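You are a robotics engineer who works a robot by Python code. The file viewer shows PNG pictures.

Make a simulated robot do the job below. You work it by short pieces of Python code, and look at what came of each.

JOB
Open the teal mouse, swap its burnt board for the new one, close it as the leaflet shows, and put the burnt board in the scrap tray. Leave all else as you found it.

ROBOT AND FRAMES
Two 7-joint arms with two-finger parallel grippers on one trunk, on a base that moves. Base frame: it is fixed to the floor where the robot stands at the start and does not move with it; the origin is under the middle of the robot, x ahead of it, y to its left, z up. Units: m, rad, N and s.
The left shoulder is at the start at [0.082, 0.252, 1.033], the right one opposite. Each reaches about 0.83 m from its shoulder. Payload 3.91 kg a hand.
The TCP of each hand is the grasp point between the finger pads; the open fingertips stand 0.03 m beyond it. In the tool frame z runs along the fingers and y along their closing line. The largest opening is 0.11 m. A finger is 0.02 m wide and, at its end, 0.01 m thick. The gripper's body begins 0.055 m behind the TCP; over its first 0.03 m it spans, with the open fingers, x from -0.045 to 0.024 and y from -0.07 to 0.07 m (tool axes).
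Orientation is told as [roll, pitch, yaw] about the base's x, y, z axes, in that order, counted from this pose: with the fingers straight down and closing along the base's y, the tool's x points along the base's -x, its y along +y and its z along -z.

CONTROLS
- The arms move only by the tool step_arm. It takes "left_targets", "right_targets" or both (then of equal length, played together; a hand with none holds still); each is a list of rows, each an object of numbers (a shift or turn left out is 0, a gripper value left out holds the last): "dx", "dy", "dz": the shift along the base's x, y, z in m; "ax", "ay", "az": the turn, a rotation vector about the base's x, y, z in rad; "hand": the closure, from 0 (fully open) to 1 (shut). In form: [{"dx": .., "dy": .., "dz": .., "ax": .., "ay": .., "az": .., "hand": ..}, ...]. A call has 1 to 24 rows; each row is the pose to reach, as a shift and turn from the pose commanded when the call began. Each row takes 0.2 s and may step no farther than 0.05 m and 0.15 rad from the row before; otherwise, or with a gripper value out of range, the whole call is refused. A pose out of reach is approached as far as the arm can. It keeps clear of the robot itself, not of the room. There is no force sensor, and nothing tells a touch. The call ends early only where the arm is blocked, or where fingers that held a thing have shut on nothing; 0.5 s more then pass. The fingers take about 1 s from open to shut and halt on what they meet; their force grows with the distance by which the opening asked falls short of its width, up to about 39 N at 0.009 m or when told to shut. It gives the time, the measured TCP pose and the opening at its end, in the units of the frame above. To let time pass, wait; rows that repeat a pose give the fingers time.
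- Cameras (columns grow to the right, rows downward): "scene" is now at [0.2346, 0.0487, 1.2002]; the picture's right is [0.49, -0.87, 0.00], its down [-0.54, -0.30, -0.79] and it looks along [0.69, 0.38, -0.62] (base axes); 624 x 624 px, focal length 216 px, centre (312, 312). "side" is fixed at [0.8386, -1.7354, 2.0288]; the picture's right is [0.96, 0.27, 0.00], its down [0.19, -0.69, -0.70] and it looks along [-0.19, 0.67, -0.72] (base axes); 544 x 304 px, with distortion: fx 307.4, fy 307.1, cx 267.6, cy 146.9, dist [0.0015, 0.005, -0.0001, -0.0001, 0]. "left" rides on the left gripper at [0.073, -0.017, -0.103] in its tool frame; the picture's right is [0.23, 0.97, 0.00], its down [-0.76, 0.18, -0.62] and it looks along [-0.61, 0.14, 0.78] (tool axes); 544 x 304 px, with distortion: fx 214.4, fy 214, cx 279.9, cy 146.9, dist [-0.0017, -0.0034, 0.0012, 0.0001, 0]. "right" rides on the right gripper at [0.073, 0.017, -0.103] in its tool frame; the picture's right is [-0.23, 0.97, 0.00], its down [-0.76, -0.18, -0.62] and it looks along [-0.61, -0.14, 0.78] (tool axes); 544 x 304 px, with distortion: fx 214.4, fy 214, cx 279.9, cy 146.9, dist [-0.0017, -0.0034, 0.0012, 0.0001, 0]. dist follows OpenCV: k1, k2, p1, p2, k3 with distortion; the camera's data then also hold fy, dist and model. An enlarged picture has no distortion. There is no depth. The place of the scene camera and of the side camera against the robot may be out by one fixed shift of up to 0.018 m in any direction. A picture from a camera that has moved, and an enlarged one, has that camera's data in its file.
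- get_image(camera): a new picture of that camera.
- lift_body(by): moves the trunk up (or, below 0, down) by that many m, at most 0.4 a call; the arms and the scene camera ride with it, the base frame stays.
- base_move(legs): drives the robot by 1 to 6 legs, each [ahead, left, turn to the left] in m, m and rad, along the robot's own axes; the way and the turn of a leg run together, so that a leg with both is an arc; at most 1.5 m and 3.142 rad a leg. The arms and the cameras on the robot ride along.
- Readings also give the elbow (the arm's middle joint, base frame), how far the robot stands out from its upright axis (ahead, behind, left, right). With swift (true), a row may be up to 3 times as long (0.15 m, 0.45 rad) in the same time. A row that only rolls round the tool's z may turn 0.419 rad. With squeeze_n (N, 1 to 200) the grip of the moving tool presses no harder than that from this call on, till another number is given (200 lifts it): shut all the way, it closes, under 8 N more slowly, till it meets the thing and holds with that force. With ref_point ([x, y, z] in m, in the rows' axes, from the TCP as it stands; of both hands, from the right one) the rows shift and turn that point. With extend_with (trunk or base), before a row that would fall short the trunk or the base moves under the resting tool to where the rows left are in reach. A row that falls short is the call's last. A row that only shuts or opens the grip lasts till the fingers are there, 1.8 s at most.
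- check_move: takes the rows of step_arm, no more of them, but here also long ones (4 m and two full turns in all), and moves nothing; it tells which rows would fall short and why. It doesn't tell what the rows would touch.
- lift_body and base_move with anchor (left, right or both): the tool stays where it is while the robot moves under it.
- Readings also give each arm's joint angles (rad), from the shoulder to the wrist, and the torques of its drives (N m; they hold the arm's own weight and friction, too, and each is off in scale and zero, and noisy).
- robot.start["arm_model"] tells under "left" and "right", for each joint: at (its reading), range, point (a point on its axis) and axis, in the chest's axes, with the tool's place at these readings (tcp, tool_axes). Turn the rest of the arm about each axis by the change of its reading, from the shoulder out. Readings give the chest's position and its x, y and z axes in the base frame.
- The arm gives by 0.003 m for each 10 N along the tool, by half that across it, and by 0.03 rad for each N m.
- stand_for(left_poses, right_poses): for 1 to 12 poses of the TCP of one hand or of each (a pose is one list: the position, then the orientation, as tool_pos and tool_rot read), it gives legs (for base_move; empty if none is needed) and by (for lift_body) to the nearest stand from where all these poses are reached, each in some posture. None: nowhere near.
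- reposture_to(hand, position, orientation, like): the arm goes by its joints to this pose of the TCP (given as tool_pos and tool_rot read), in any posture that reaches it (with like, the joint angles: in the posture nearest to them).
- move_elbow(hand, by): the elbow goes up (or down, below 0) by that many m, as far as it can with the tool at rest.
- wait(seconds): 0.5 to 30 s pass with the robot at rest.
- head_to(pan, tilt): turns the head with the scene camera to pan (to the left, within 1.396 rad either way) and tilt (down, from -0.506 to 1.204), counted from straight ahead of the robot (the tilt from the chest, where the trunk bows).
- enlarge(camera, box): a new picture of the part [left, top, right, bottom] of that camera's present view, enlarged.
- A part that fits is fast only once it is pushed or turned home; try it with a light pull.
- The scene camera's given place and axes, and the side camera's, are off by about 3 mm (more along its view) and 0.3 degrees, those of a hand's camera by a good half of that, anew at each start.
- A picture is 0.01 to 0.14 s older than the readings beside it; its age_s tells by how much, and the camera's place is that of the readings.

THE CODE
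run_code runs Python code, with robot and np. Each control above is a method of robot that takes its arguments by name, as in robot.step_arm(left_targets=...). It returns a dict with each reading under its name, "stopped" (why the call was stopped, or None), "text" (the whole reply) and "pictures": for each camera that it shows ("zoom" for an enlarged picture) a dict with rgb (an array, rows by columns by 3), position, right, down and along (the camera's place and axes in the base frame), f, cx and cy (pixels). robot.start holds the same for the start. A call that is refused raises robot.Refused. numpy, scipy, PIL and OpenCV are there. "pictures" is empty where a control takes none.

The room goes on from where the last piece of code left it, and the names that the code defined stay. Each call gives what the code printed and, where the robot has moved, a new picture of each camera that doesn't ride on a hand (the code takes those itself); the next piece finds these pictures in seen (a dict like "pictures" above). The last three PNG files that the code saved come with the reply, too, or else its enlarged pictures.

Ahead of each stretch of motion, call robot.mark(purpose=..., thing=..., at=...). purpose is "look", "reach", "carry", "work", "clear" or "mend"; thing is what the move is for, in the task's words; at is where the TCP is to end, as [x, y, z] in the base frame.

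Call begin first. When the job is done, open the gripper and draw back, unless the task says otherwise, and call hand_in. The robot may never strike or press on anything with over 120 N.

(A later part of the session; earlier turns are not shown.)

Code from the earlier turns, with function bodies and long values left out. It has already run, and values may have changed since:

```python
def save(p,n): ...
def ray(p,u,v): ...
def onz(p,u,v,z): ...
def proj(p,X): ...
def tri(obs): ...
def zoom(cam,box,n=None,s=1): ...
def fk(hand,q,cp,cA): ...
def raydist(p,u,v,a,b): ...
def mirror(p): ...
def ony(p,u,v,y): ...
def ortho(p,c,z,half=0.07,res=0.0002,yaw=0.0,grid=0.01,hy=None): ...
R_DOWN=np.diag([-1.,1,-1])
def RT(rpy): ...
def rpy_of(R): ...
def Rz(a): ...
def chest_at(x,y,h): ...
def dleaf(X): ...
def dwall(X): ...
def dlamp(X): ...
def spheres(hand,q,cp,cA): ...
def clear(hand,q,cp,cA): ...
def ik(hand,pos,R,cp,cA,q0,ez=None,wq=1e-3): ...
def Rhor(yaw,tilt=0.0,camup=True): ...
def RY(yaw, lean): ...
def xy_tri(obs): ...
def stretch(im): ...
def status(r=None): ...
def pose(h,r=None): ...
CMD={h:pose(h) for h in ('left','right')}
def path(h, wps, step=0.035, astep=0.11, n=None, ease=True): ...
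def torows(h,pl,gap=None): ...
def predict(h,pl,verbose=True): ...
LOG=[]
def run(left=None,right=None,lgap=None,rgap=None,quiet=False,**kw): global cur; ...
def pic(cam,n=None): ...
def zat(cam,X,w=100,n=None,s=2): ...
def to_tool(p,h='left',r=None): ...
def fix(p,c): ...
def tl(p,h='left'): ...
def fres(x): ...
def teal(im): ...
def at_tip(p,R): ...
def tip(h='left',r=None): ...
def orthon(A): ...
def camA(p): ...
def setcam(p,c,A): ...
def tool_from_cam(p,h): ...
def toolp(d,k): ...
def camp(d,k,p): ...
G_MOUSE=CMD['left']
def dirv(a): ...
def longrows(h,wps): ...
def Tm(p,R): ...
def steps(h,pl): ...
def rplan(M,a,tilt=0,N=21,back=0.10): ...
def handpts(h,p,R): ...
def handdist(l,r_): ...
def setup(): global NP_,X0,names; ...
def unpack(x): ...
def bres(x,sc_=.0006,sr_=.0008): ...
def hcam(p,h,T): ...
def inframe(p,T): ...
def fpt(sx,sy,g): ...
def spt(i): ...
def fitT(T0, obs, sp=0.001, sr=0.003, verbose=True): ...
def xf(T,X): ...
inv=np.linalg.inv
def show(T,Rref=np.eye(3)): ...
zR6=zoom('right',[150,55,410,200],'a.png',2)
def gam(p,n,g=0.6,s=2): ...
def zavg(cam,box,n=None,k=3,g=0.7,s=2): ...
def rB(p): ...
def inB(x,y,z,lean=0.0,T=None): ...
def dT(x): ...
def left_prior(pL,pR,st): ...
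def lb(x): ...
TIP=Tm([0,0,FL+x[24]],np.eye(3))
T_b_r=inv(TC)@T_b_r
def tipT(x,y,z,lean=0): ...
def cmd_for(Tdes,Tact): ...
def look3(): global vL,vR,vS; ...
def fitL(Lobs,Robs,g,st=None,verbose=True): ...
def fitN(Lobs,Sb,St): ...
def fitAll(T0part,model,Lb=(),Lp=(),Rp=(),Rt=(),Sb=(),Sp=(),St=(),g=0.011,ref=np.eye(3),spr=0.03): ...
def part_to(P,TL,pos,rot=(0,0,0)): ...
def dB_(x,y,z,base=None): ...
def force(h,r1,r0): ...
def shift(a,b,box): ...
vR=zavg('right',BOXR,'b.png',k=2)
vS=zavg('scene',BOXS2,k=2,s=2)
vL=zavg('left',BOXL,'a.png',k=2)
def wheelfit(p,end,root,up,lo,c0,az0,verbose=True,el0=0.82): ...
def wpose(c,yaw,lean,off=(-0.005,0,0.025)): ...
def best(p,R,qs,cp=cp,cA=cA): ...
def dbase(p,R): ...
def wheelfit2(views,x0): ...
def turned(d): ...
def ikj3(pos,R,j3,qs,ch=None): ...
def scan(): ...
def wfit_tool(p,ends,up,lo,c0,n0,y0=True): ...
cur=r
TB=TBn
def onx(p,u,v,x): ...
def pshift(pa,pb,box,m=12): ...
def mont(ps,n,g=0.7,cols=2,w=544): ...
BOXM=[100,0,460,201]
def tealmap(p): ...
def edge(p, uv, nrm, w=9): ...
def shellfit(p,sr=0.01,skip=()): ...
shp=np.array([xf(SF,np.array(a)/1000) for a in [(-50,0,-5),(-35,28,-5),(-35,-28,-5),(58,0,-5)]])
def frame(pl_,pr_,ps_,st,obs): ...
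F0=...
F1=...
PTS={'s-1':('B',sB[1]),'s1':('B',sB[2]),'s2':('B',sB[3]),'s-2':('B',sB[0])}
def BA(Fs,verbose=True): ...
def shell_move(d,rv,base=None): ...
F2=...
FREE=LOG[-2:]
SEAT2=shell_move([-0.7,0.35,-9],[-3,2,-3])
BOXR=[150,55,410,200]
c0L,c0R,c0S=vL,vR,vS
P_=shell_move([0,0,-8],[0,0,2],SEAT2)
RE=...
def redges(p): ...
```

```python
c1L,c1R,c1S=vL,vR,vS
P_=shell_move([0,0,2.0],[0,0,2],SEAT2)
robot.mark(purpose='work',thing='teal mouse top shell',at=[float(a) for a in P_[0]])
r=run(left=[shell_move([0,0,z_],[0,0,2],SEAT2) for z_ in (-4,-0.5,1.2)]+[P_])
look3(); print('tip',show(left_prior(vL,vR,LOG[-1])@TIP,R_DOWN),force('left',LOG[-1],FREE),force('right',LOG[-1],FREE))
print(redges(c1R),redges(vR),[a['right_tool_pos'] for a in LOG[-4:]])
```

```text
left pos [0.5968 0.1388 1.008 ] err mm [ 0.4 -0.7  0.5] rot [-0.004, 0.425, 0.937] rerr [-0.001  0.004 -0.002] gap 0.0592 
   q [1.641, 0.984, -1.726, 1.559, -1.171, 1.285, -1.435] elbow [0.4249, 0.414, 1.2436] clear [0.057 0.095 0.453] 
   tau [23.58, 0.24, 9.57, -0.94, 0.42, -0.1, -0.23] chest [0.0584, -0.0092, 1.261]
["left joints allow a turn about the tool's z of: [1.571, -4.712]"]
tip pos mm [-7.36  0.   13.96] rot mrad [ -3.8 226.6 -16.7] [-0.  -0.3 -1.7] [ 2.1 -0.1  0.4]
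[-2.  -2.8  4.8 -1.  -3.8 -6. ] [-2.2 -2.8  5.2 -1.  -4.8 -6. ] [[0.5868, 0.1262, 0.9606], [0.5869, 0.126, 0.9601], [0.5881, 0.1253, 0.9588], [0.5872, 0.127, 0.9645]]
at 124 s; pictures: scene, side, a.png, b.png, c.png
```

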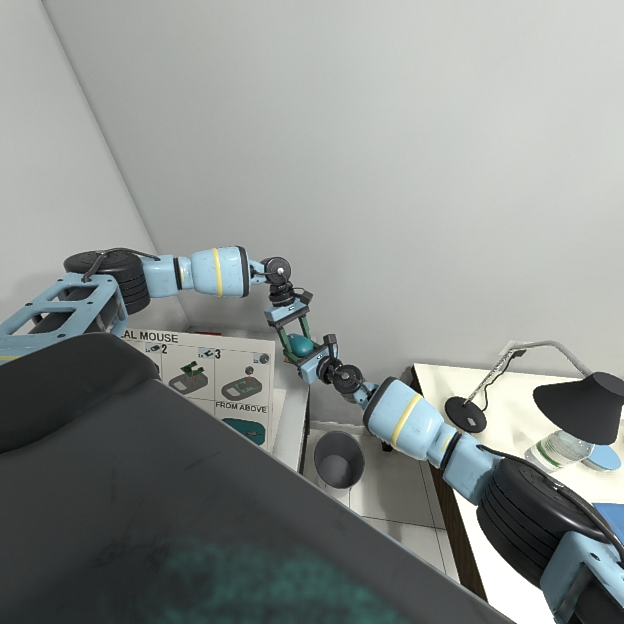

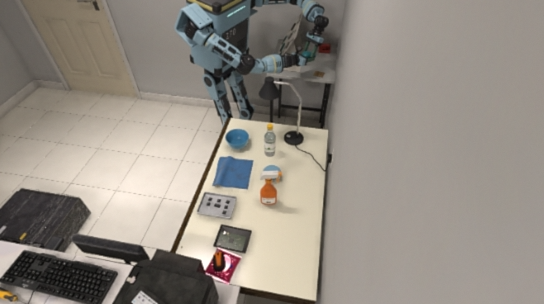

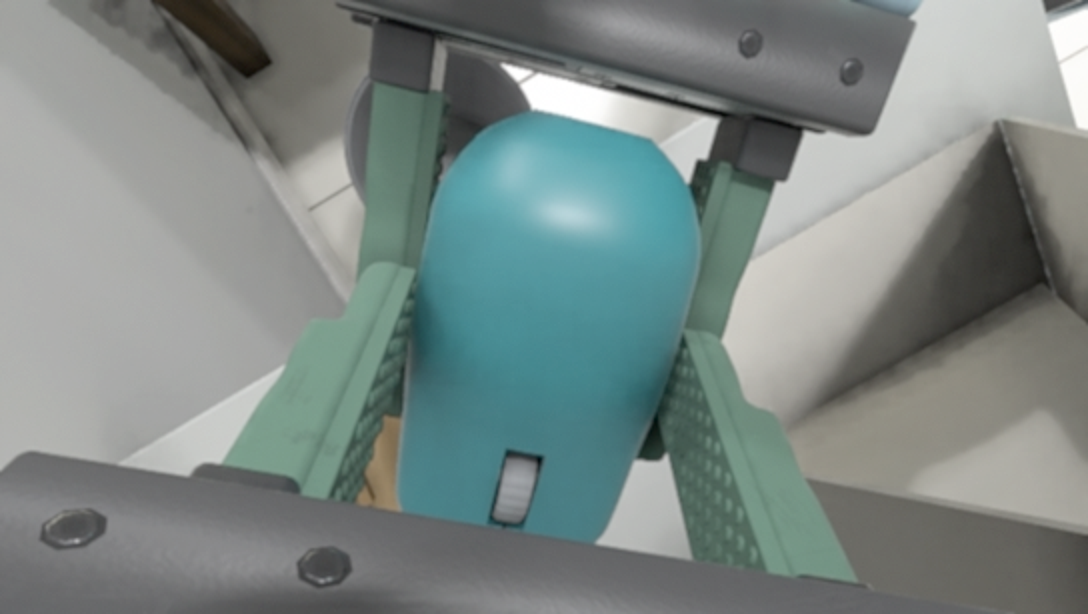

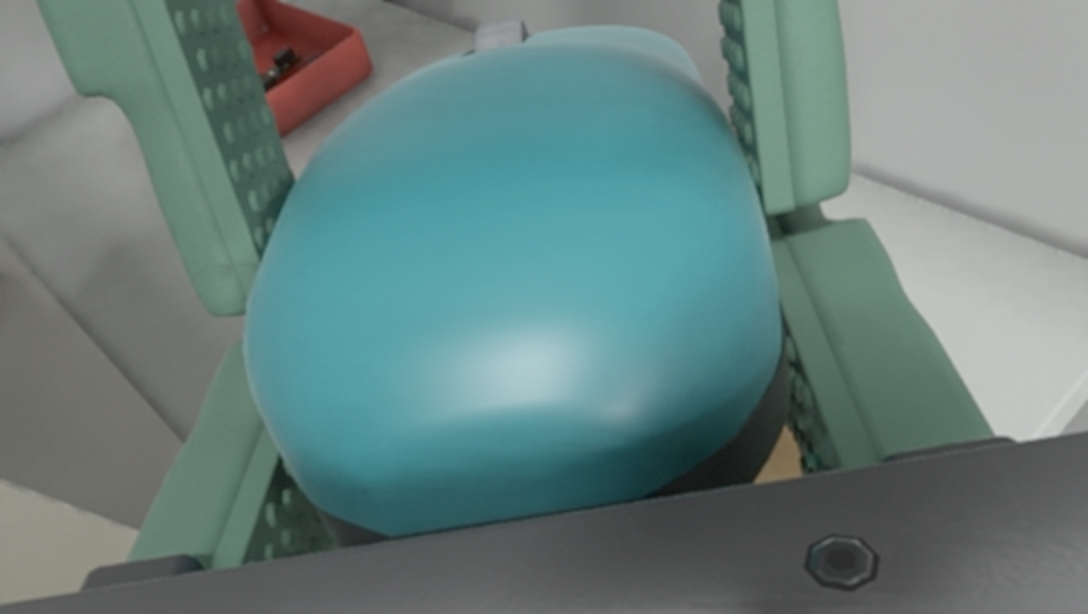

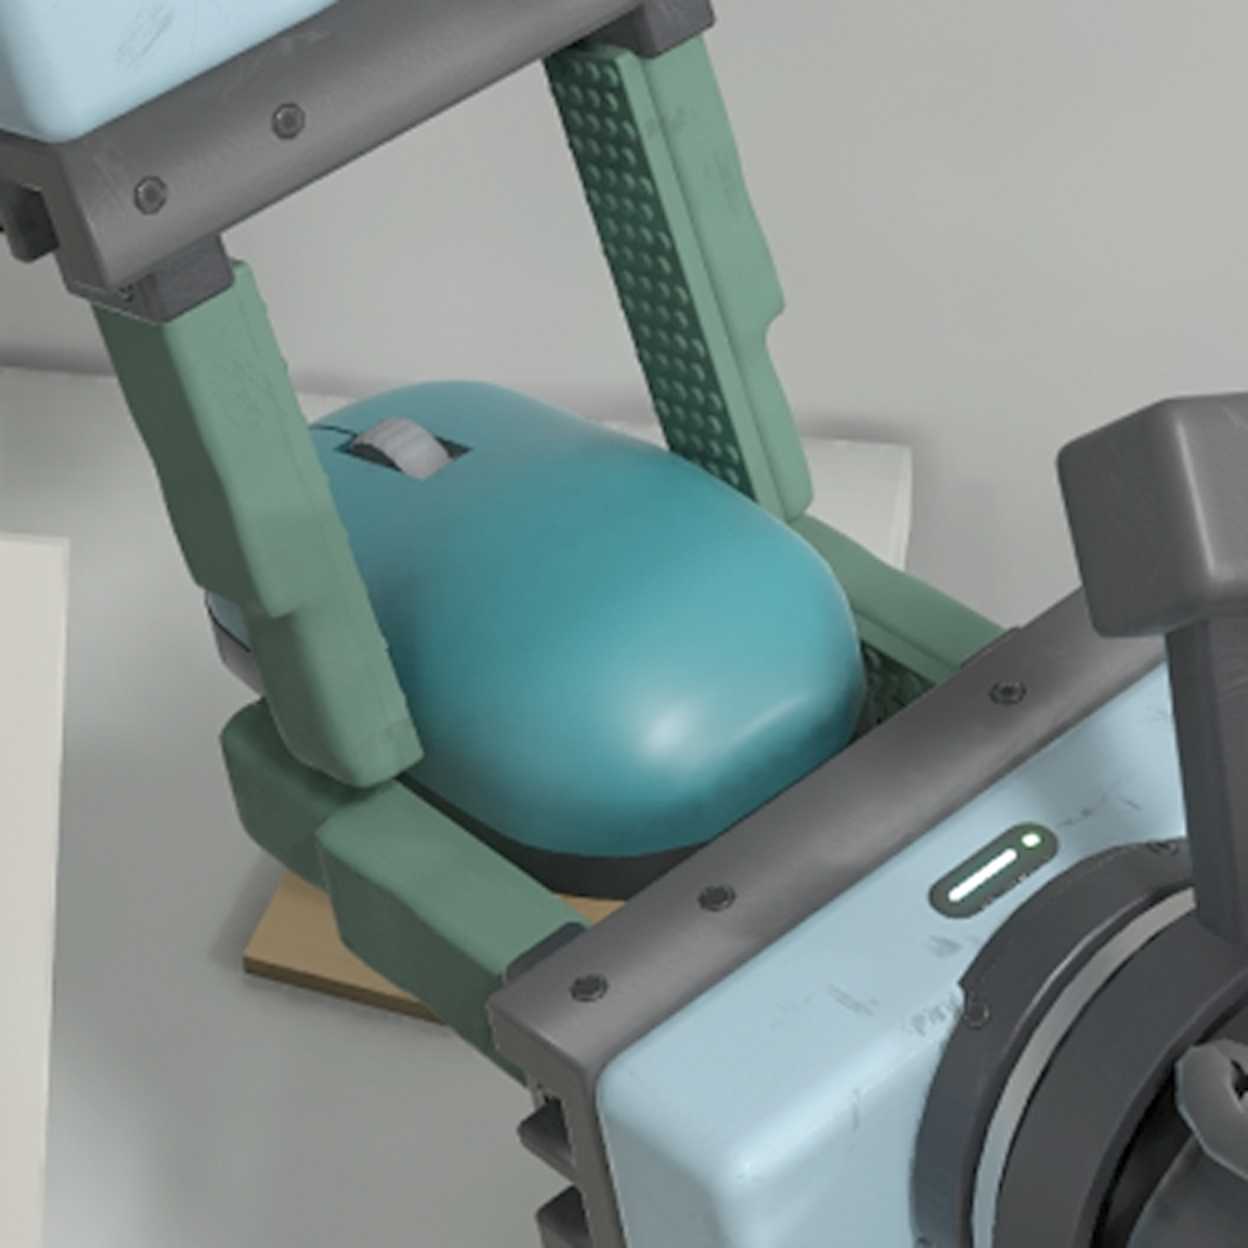

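```python
c2R=vR
P_=shell_move([0,0,3.2],[0,0,2],SEAT2)
robot.mark(purpose='work',thing='teal mouse top shell',at=[float(a) for a in P_[0]])
r=run(left=[P_])
vR=zavg('right',BOXR,'b.png',k=2); sm=zavg('scene',[278,335,308,365],'c.png',k=3); sdm=zavg('side',[292,48,322,65],'a.png',k=3)
print(force('left',LOG[-1],FREE),force('right',LOG[-1],FREE))
print(redges(c2R),redges(vR),[a['right_tool_pos'] for a in LOG[-4:]])
```

```text
left pos [0.5966 0.1388 1.0083] err mm [ 0.  -0.9 -0.4] rot [-0.004, 0.425, 0.937] rerr [-0.001  0.004 -0.002] gap 0.0592 
   q [1.641, 0.986, -1.724, 1.56, -1.173, 1.285, -1.433] elbow [0.4249, 0.414, 1.2436] clear [0.057 0.095 0.453] 
   tau [25.56, 0.24, 10.46, -1.0, 0.69, -0.03, -0.24] chest [0.0584, -0.0092, 1.261]
["left joints allow a turn about the tool's z of: [1.571, -4.712]"]
[ 0.4 -0.8 -5.3] [1.4 0.9 3.6]
[-2.2 -2.8  5.2 -1.  -4.8 -6. ] [-2.2 -2.8  5.2 -1.  -3.5 -6.5] [[0.5869, 0.126, 0.9601], [0.5881, 0.1253, 0.9588], [0.5872, 0.127, 0.9645], [0.587, 0.1269, 0.9648]]
at 125 s; pictures: scene, side, b.png, c.png, a.png
```

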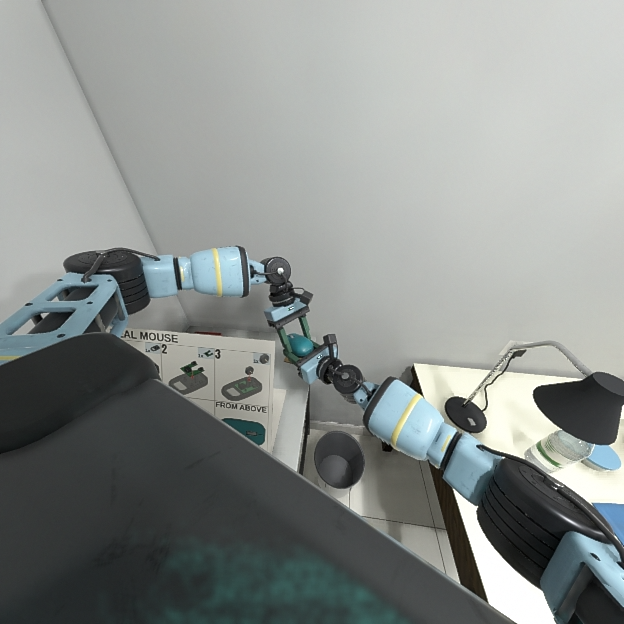

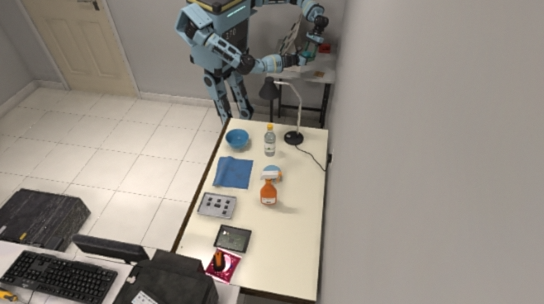

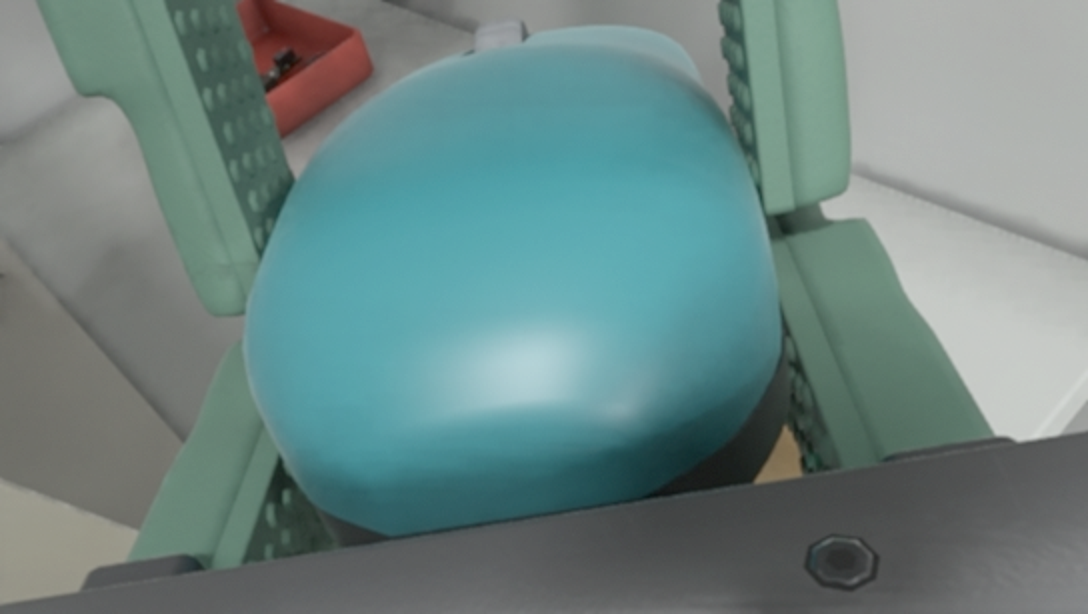

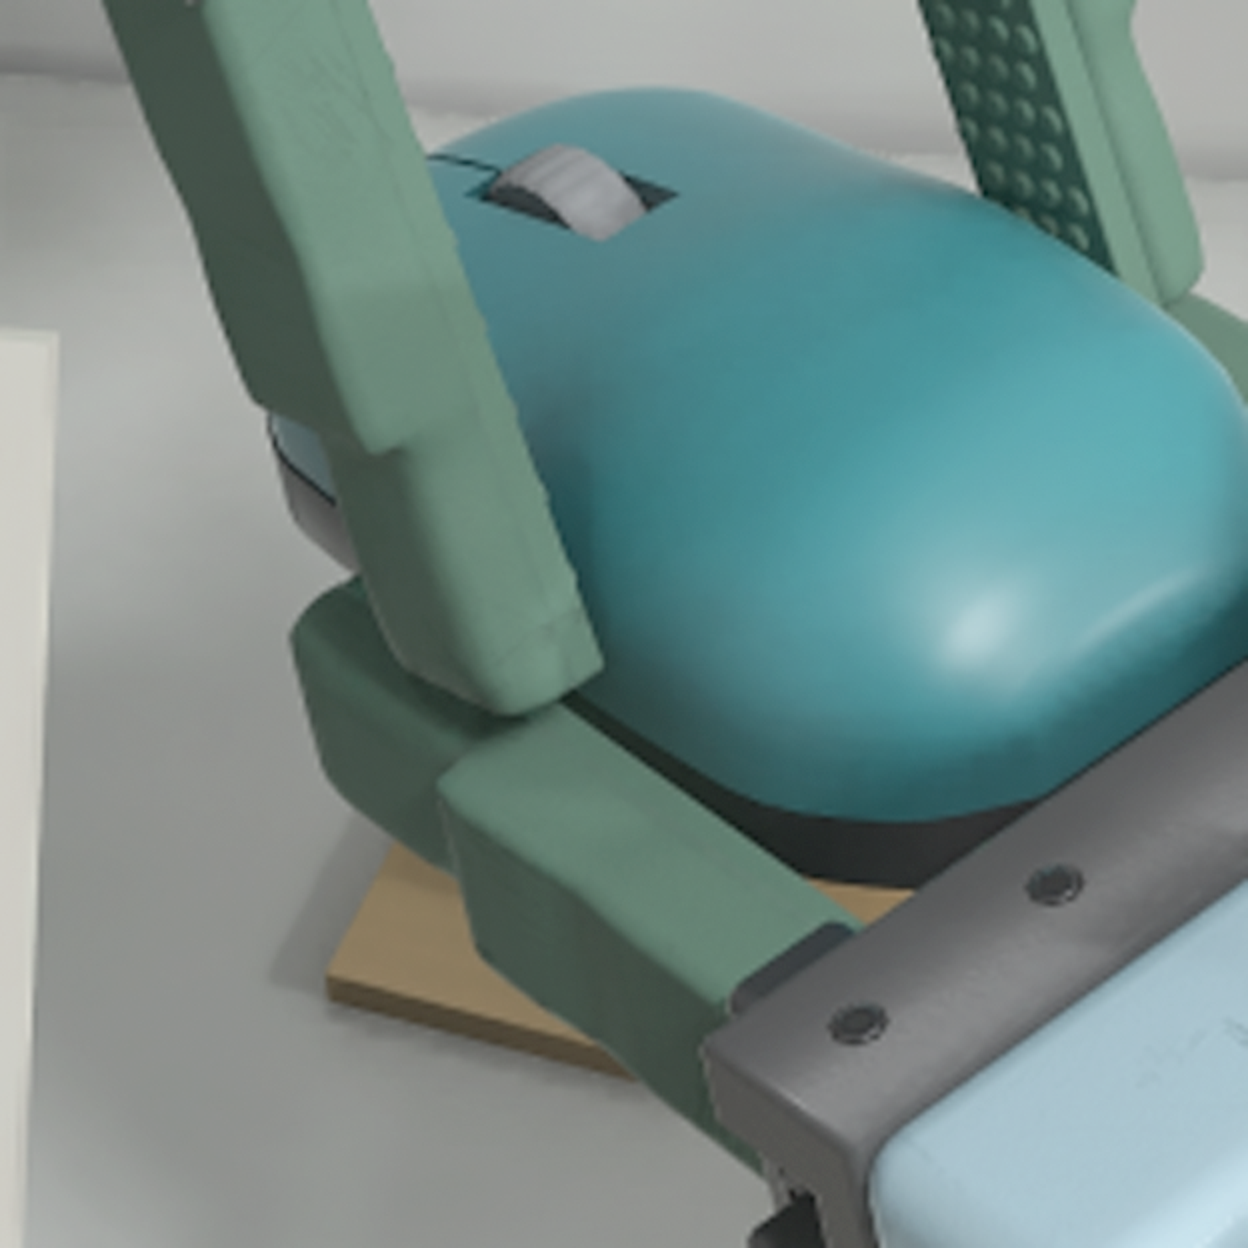

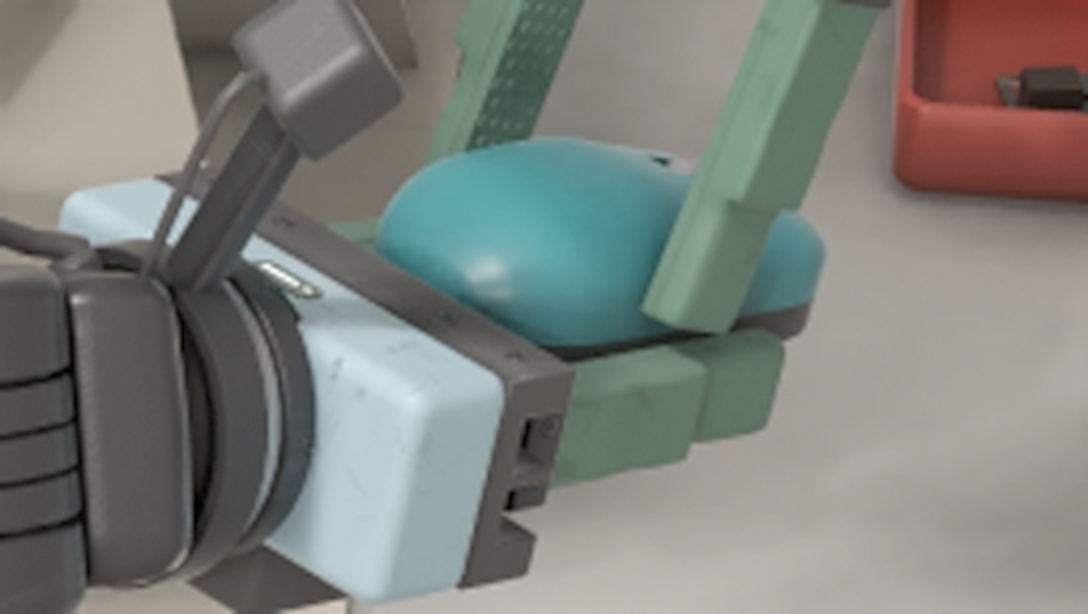

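```python
RBACK=(CMD['right'][0]-0.115*TB[:3,0]+np.array([0.01,0,-0.01]),CMD['right'][1])
P_=shell_move([0,0,0],[0,0,2],SEAT2)
robot.mark(purpose='clear',thing='teal mouse base',at=[float(a) for a in RBACK[0]])
r=run(left=[P_])
r=run(right=[CMD['right']],rgap=0.082)
vR=zavg('right',BOXR,'b.png',k=2); sm=zavg('scene',[278,335,308,365],'c.png',k=3); print(redges(vR))
```

```text
left pos [0.5969 0.1388 1.0053] err mm [ 0.7 -0.4 -0.2] rot [-0.004, 0.426, 0.937] rerr [-0.001  0.005 -0.002] gap 0.0592 
   q [1.635, 0.981, -1.724, 1.555, -1.171, 1.281, -1.436] elbow [0.4264, 0.4118, 1.2388] clear [0.058 0.094 0.452] 
   tau [23.65, 0.46, 9.42, -1.21, 0.4, -0.16, -0.22] chest [0.0585, -0.0094, 1.261]
["left joints allow a turn about the tool's z of: [1.571, -4.712]"]
right pos [0.5865 0.1257 0.9616] err mm [ 0.6  0.4 -0.2] rot [0.034, 1.369, -2.162] rerr [-0.002 -0.001 -0.002] gap 0.0823 
   q [1.094, -0.171, -1.552, 1.016, -0.983, 0.002, -1.171] elbow [0.2828, -0.2516, 1.0793] clear [0.058 0.195 0.148] 
   tau [14.38, -9.13, 4.87, 8.23, 0.0, -0.3, 0.19] chest [0.0584, -0.0092, 1.261]
["right joints allow a turn about the tool's z of: [6.283, -3.665]"]
[-1.2 -2.8  4.8 -0.5 -3.2 -5.8]
at 126 s; pictures: scene, side, b.png, c.png
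```

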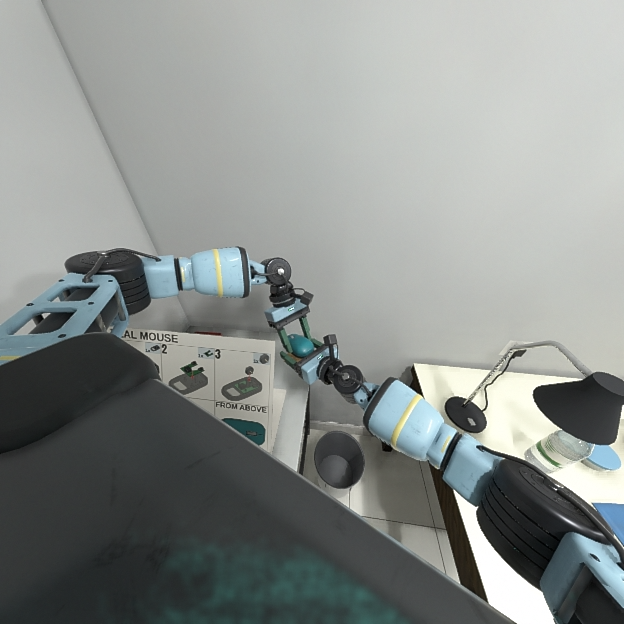

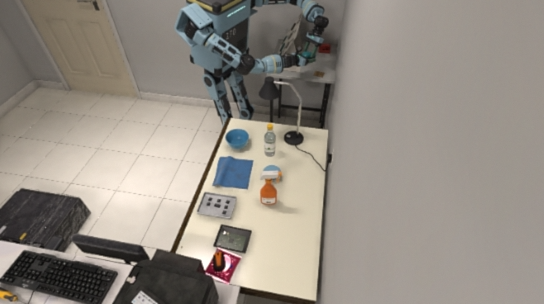

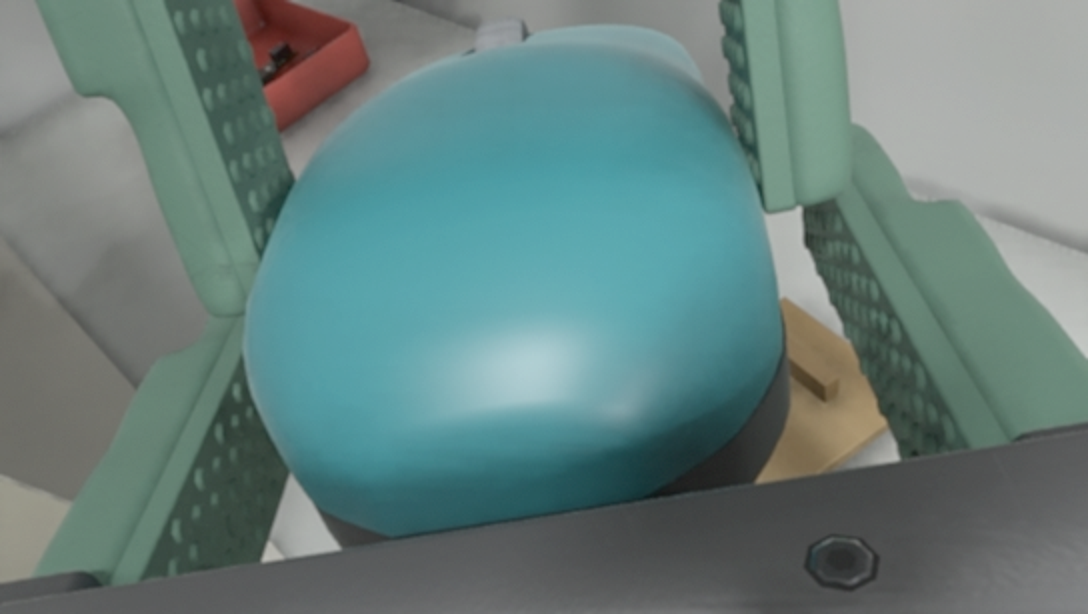

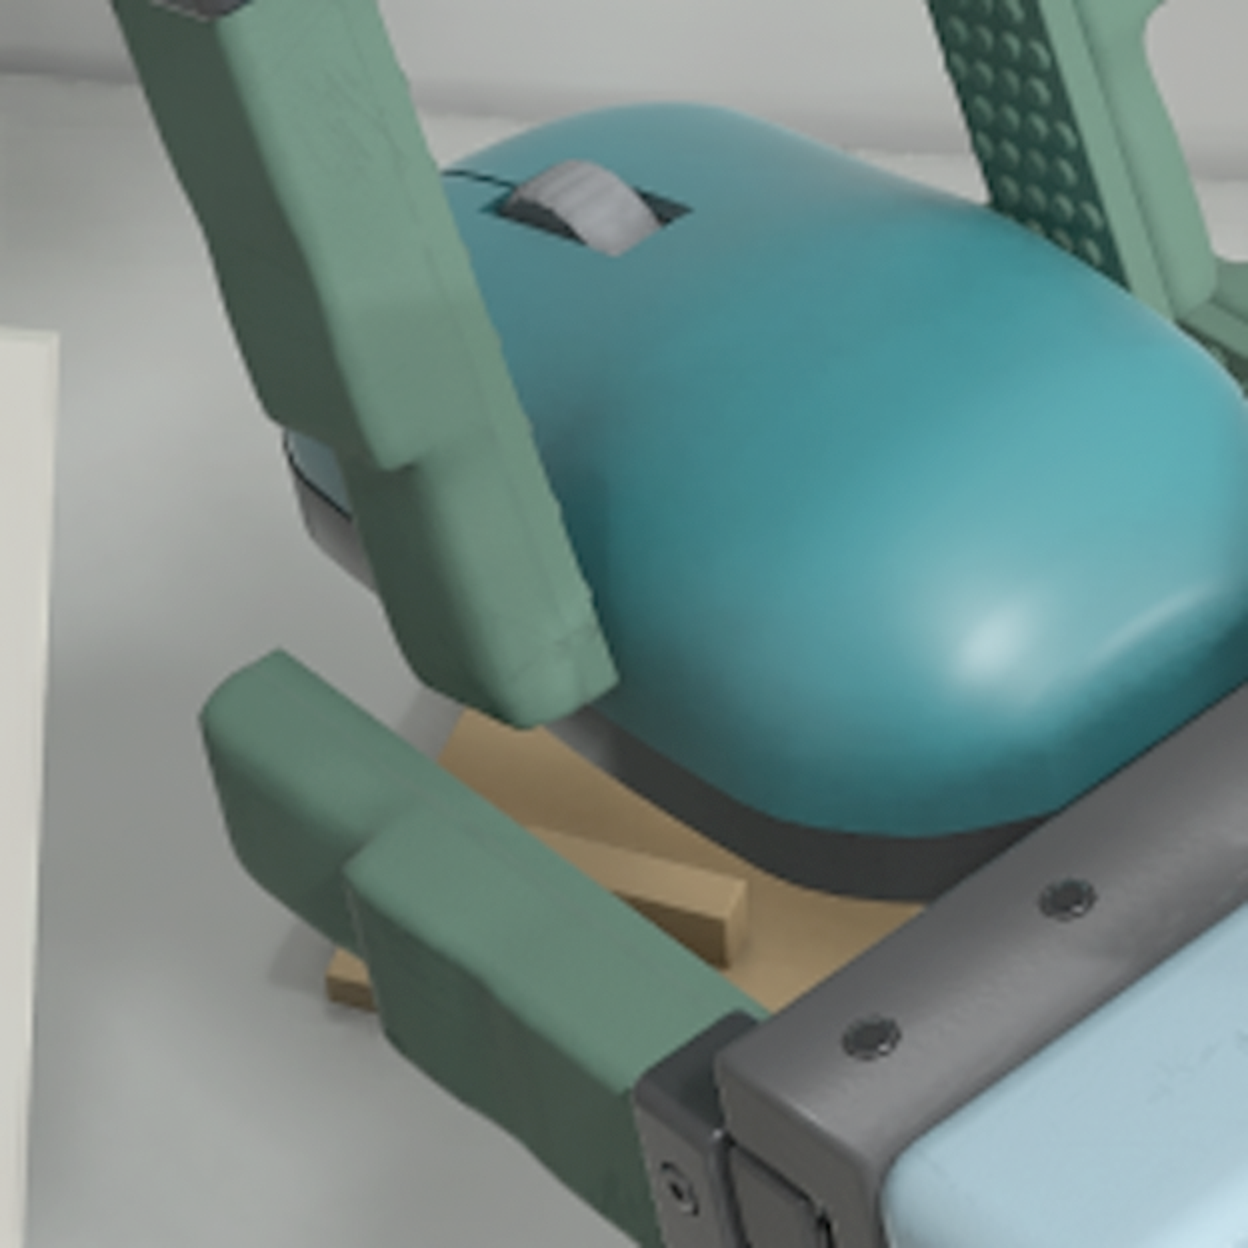

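```python
qn=np.array(cur['left_joint angles'])
for dx in (0,0.008,0.015):
    print(dx,[ikj3(G_MOUSE[0]+[dx,0,0],G_MOUSE[1],j,qn)[2] for j in (-1.7,-1.8,-1.9,-2.15)],ikj3(G_MOUSE[0]+[dx,0,0],G_MOUSE[1],-1.8,qn)[0].round(2))
print(LOG[2]['robot x, y, heading'],LOG[2]['chest position'],LOG[2]['left_joint angles'])
```

```text
0 [array([0.002, 0.077]), array([0.007, 0.077]), array([0.01 , 0.077]), array([0.017, 0.077])] [ 1.39  1.12 -1.8   1.25 -1.42  1.25 -2.66]
0.008 [array([0.006, 0.07 ]), array([0.01, 0.07]), array([0.014, 0.07 ]), array([0.022, 0.07 ])] [ 1.4   1.1  -1.8   1.21 -1.41  1.25 -2.68]
0.015 [array([0.009, 0.063]), array([0.013, 0.063]), array([0.017, 0.063]), array([0.027, 0.063])] [ 1.4   1.07 -1.8   1.17 -1.4   1.26 -2.7 ]
[0.074, -0.0146, -0.429] [0.0598, -0.0083, 1.262] [1.616, 1.302, -2.164, 1.384, -1.318, 1.101, -2.646]
at 126 s; pictures: none, as the robot has not moved
```

```python
HOME=(G_MOUSE[0]+np.array([0.018,0,0.0005]),G_MOUSE[1])
pl=path('left',[dB_(45,0,10),(np.array([0.632,0.26,0.985]),RY(0.55,0.32)),(HOME[0]+[0,-0.008,0.05],RY(0.12,0.225)),(HOME[0]+[0,0,0.004],HOME[1])],step=0.028)
n=len(pl); pr_=path('right',[RBACK],n=5); pr_=pr_+[pr_[-1]]*(n-5)
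o=predict('left',pl); o2=predict('right',pr_); print(o[:,0].round(3),[round(handdist(a,b),3) for a,b in zip(pl,pr_)])
print([(inv(Tm(*b)@inv(T_b_r))@np.r_[a[0]+a[1]@shp[0],1])[:3].round(3) for a,b in list(zip(pl,pr_))[:5]])
assert o[:,0].min()>0.012 and o[:,1].min()>0.015 and o2[:,:3].min()>0.03 and n<=24
robot.mark(purpose='carry',thing='teal mouse',at=[float(a) for a in HOME[0]])
r=run(left=pl,right=pr_)
h1=zavg('left',BOXM,'a.png',k=2); sd=pic('side'); u,v=proj(fix(sd,'side'),[0.62,0.364,0.835])[0]; BOXSM=[u-16,v-11,u+16,v+7]; h2=zavg('side',BOXSM,'b.png',k=3)
R8=pic('right'); u,v=proj(fix(R8,'right'),[0.62,0.364,0.835])[0]; BOXRM=[u-45,v-27,u+45,v+23]; h3=zavg('right',BOXRM,'c.png',k=3)
```

```text
left rows 13 min clear [0.018 0.046 0.464] err 0.0 q end [ 1.42  1.07 -1.82  1.16 -1.39  1.26 -2.71] elbow [0.4   0.441 1.201]
right rows 13 min clear [0.063 0.205 0.092] err 0.0 q end [ 1.26  0.18 -1.78  1.53 -0.81 -0.22 -1.15] elbow [ 0.28  -0.373  1.112]
[0.068 0.083 0.085 0.086 0.084 0.081 0.076 0.067 0.056 0.045 0.035 0.025
 0.018] [np.float64(0.004), np.float64(0.045), np.float64(0.086), np.float64(0.127), np.float64(0.157), np.float64(0.171), np.float64(0.183), np.float64(0.197), np.float64(0.214), np.float64(0.224), np.float64(0.229), np.float64(0.23), np.float64(0.229)]
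[array([-0.026, -0.   ,  0.013]), array([0.025, 0.002, 0.021]), array([0.072, 0.017, 0.025]), array([0.119, 0.035, 0.025]), array([0.155, 0.052, 0.022])]
left pos [0.6184 0.3628 0.8697] err mm [-2.1 -0.8  1.1] rot [-0.002, 0.213, 0.093] rerr [-0.001 -0.007  0.   ] gap 0.0592 
   q [1.417, 1.073, -1.82, 1.162, -1.389, 1.257, -2.707] elbow [0.4006, 0.4388, 1.1986] clear [0.017 0.06  0.657] 
   tau [19.72, 3.31, 6.89, -2.36, 0.09, 0.05, -0.23] chest [0.0583, -0.0093, 1.261]
right pos [0.5325 0.0333 0.9756] err mm [1.6 0.1 0.9] rot [0.035, 1.37, -2.16] rerr [-0.001 -0.001 -0.001] gap 0.0823 
   q [1.264, 0.175, -1.785, 1.515, -0.826, -0.222, -1.131] elbow [0.2809, -0.3702, 1.1148] clear [0.126 0.257 0.091] 
   tau [14.11, -3.64, 7.62, 6.25, -0.21, -0.27, 0.15] chest [0.0583, -0.0093, 1.261]
["left joints allow a turn about the tool's z of: [0.175, -5.76]", "right joints allow a turn about the tool's z of: [5.76, -2.793]"]
at 129 s; pictures: scene, side, a.png, b.png, c.png
```

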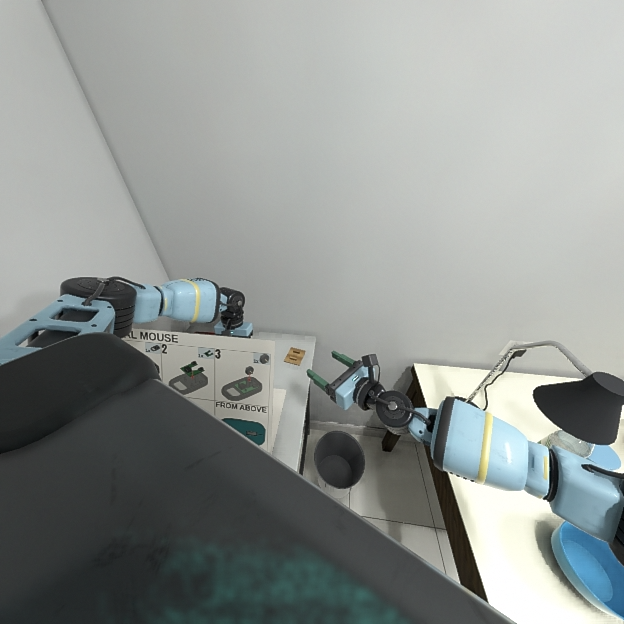

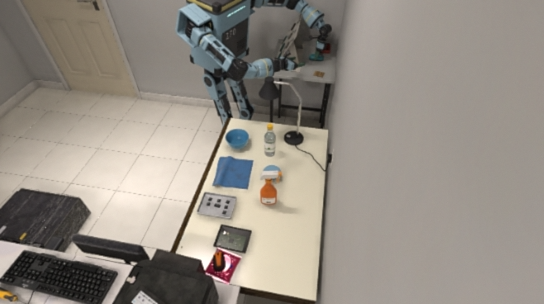

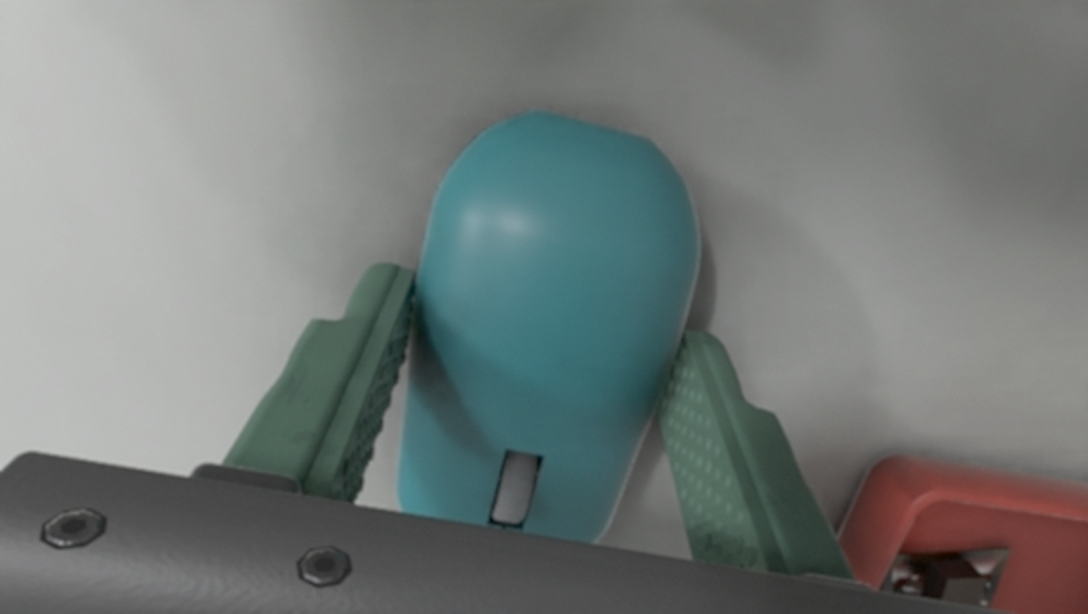

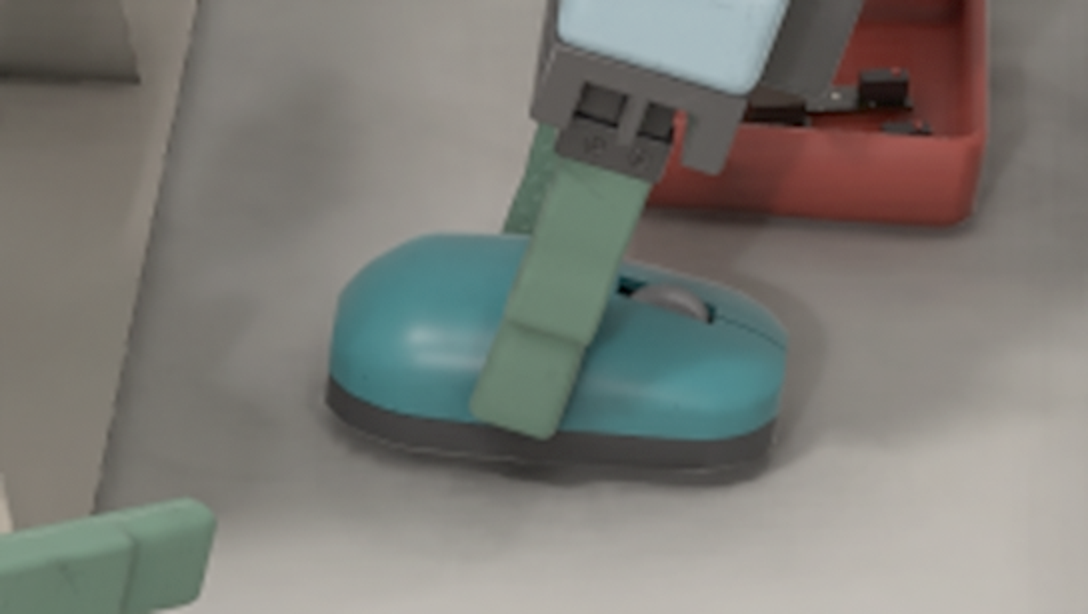

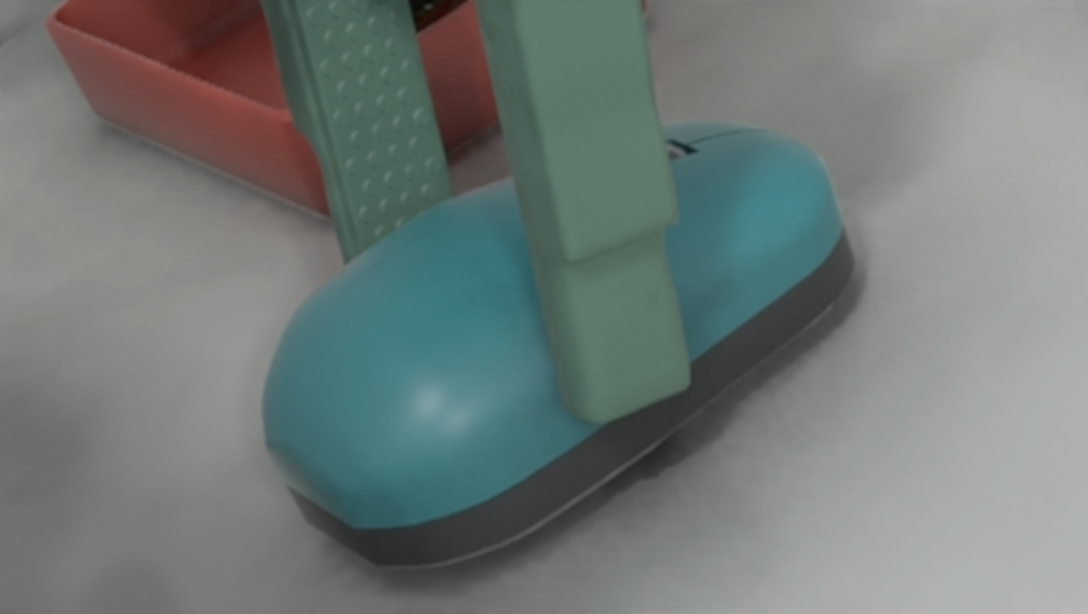

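```python
FREE=[LOG[-1]]
P_=(HOME[0]+np.array([0.001,0,-0.0005]),HOME[1])
robot.mark(purpose='carry',thing='teal mouse',at=[float(a) for a in P_[0]])
r=run(left=path('left',[P_],n=2))
print(TB[:3,:3]@force('left',LOG[-1],FREE)); h4=zavg('right',BOXRM,'c.png',k=3)
```

```text
left pos [0.6219 0.3633 0.8632] err mm [ 0.4 -0.3 -0.9] rot [-0.002, 0.215, 0.095] rerr [-0.001 -0.005  0.002] gap 0.0592 
   q [1.407, 1.059, -1.819, 1.141, -1.384, 1.251, -2.716] elbow [0.3984, 0.4369, 1.1983] clear [0.016 0.059 0.657] 
   tau [21.22, 4.43, 6.92, -1.85, 0.12, 0.07, -0.25] chest [0.0584, -0.0093, 1.261]
["left joints allow a turn about the tool's z of: [0.175, -5.76]"]
[-0.103   0.0422 -1.6271]
at 130 s; pictures: scene, side, c.png
```

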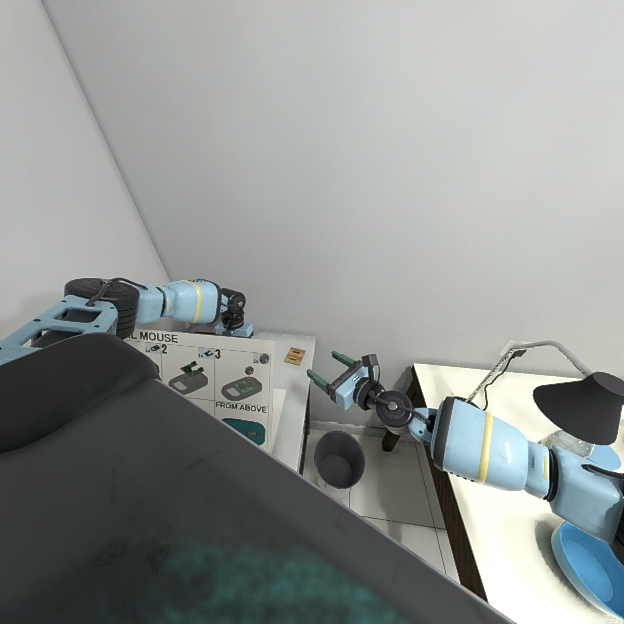

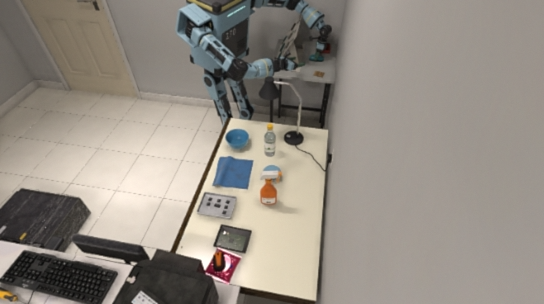

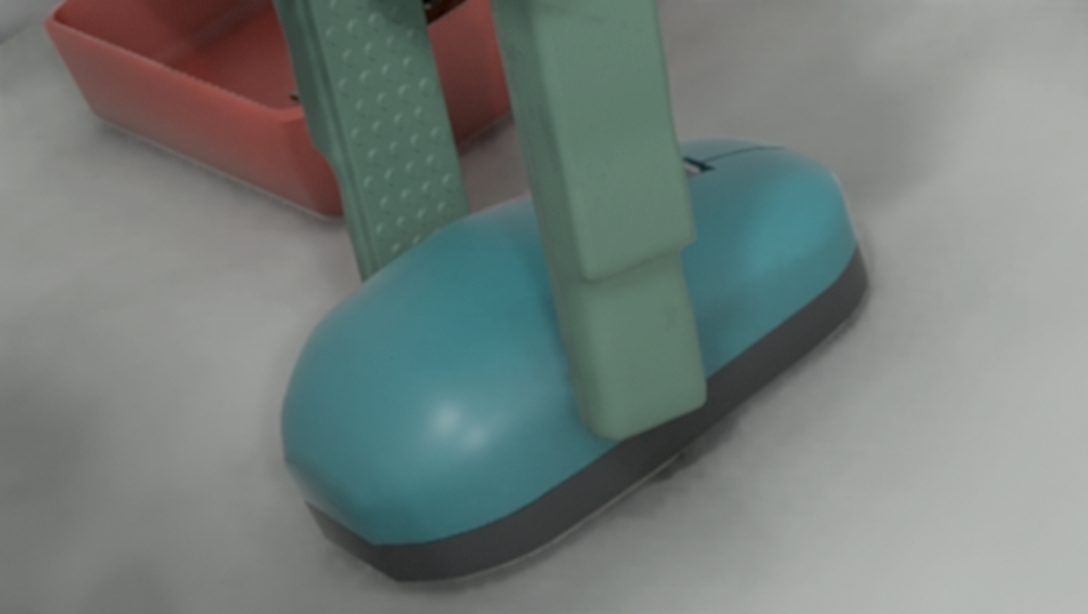

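```python
P_=(CMD['left'][0]+np.array([0,0,-0.0007]),HOME[1])
END=(np.array([0.625,0.345,1.03]),RY(0.15,0.15))
robot.mark(purpose='clear',thing='teal mouse',at=[float(a) for a in END[0]])
pl=[P_,P_]+path('left',[(P_[0]+[0.002,0,0.05],None),END],step=0.04)
o=predict('left',pl); assert o[:,0].min()>0.012 and o[:,1].min()>0.02
r=run(left=pl,lgap=[0.0]+[0.08]*(len(pl)-1))
h5=zavg('right',BOXRM,'c.png',k=3); Lf=pic('left','a.png'); h6=zavg('side',[275,15,345,85],'b.png',k=3)
```

```text
left rows 8 min clear [0.016 0.057 0.64 ] err 0.0 q end [ 1.73  1.22 -1.73  1.45 -1.45  1.56 -2.48] elbow [0.374 0.475 1.258]
left pos [0.6247 0.3428 1.0299] err mm [-0.3 -2.2 -0.1] rot [0.005, 0.154, 0.15] rerr [ 0.004  0.005 -0.001] gap 0.08 
   q [1.728, 1.22, -1.744, 1.45, -1.449, 1.553, -2.477] elbow [0.3736, 0.4733, 1.2578] clear [0.076 0.07  0.639] 
   tau [18.28, -1.23, 8.56, -1.9, 0.15, 0.09, -0.26] chest [0.058, -0.0091, 1.2612]
["left joints allow a turn about the tool's z of: [0.524, -5.411]"]
at 132 s; pictures: scene, side, c.png, a.png, b.png
```

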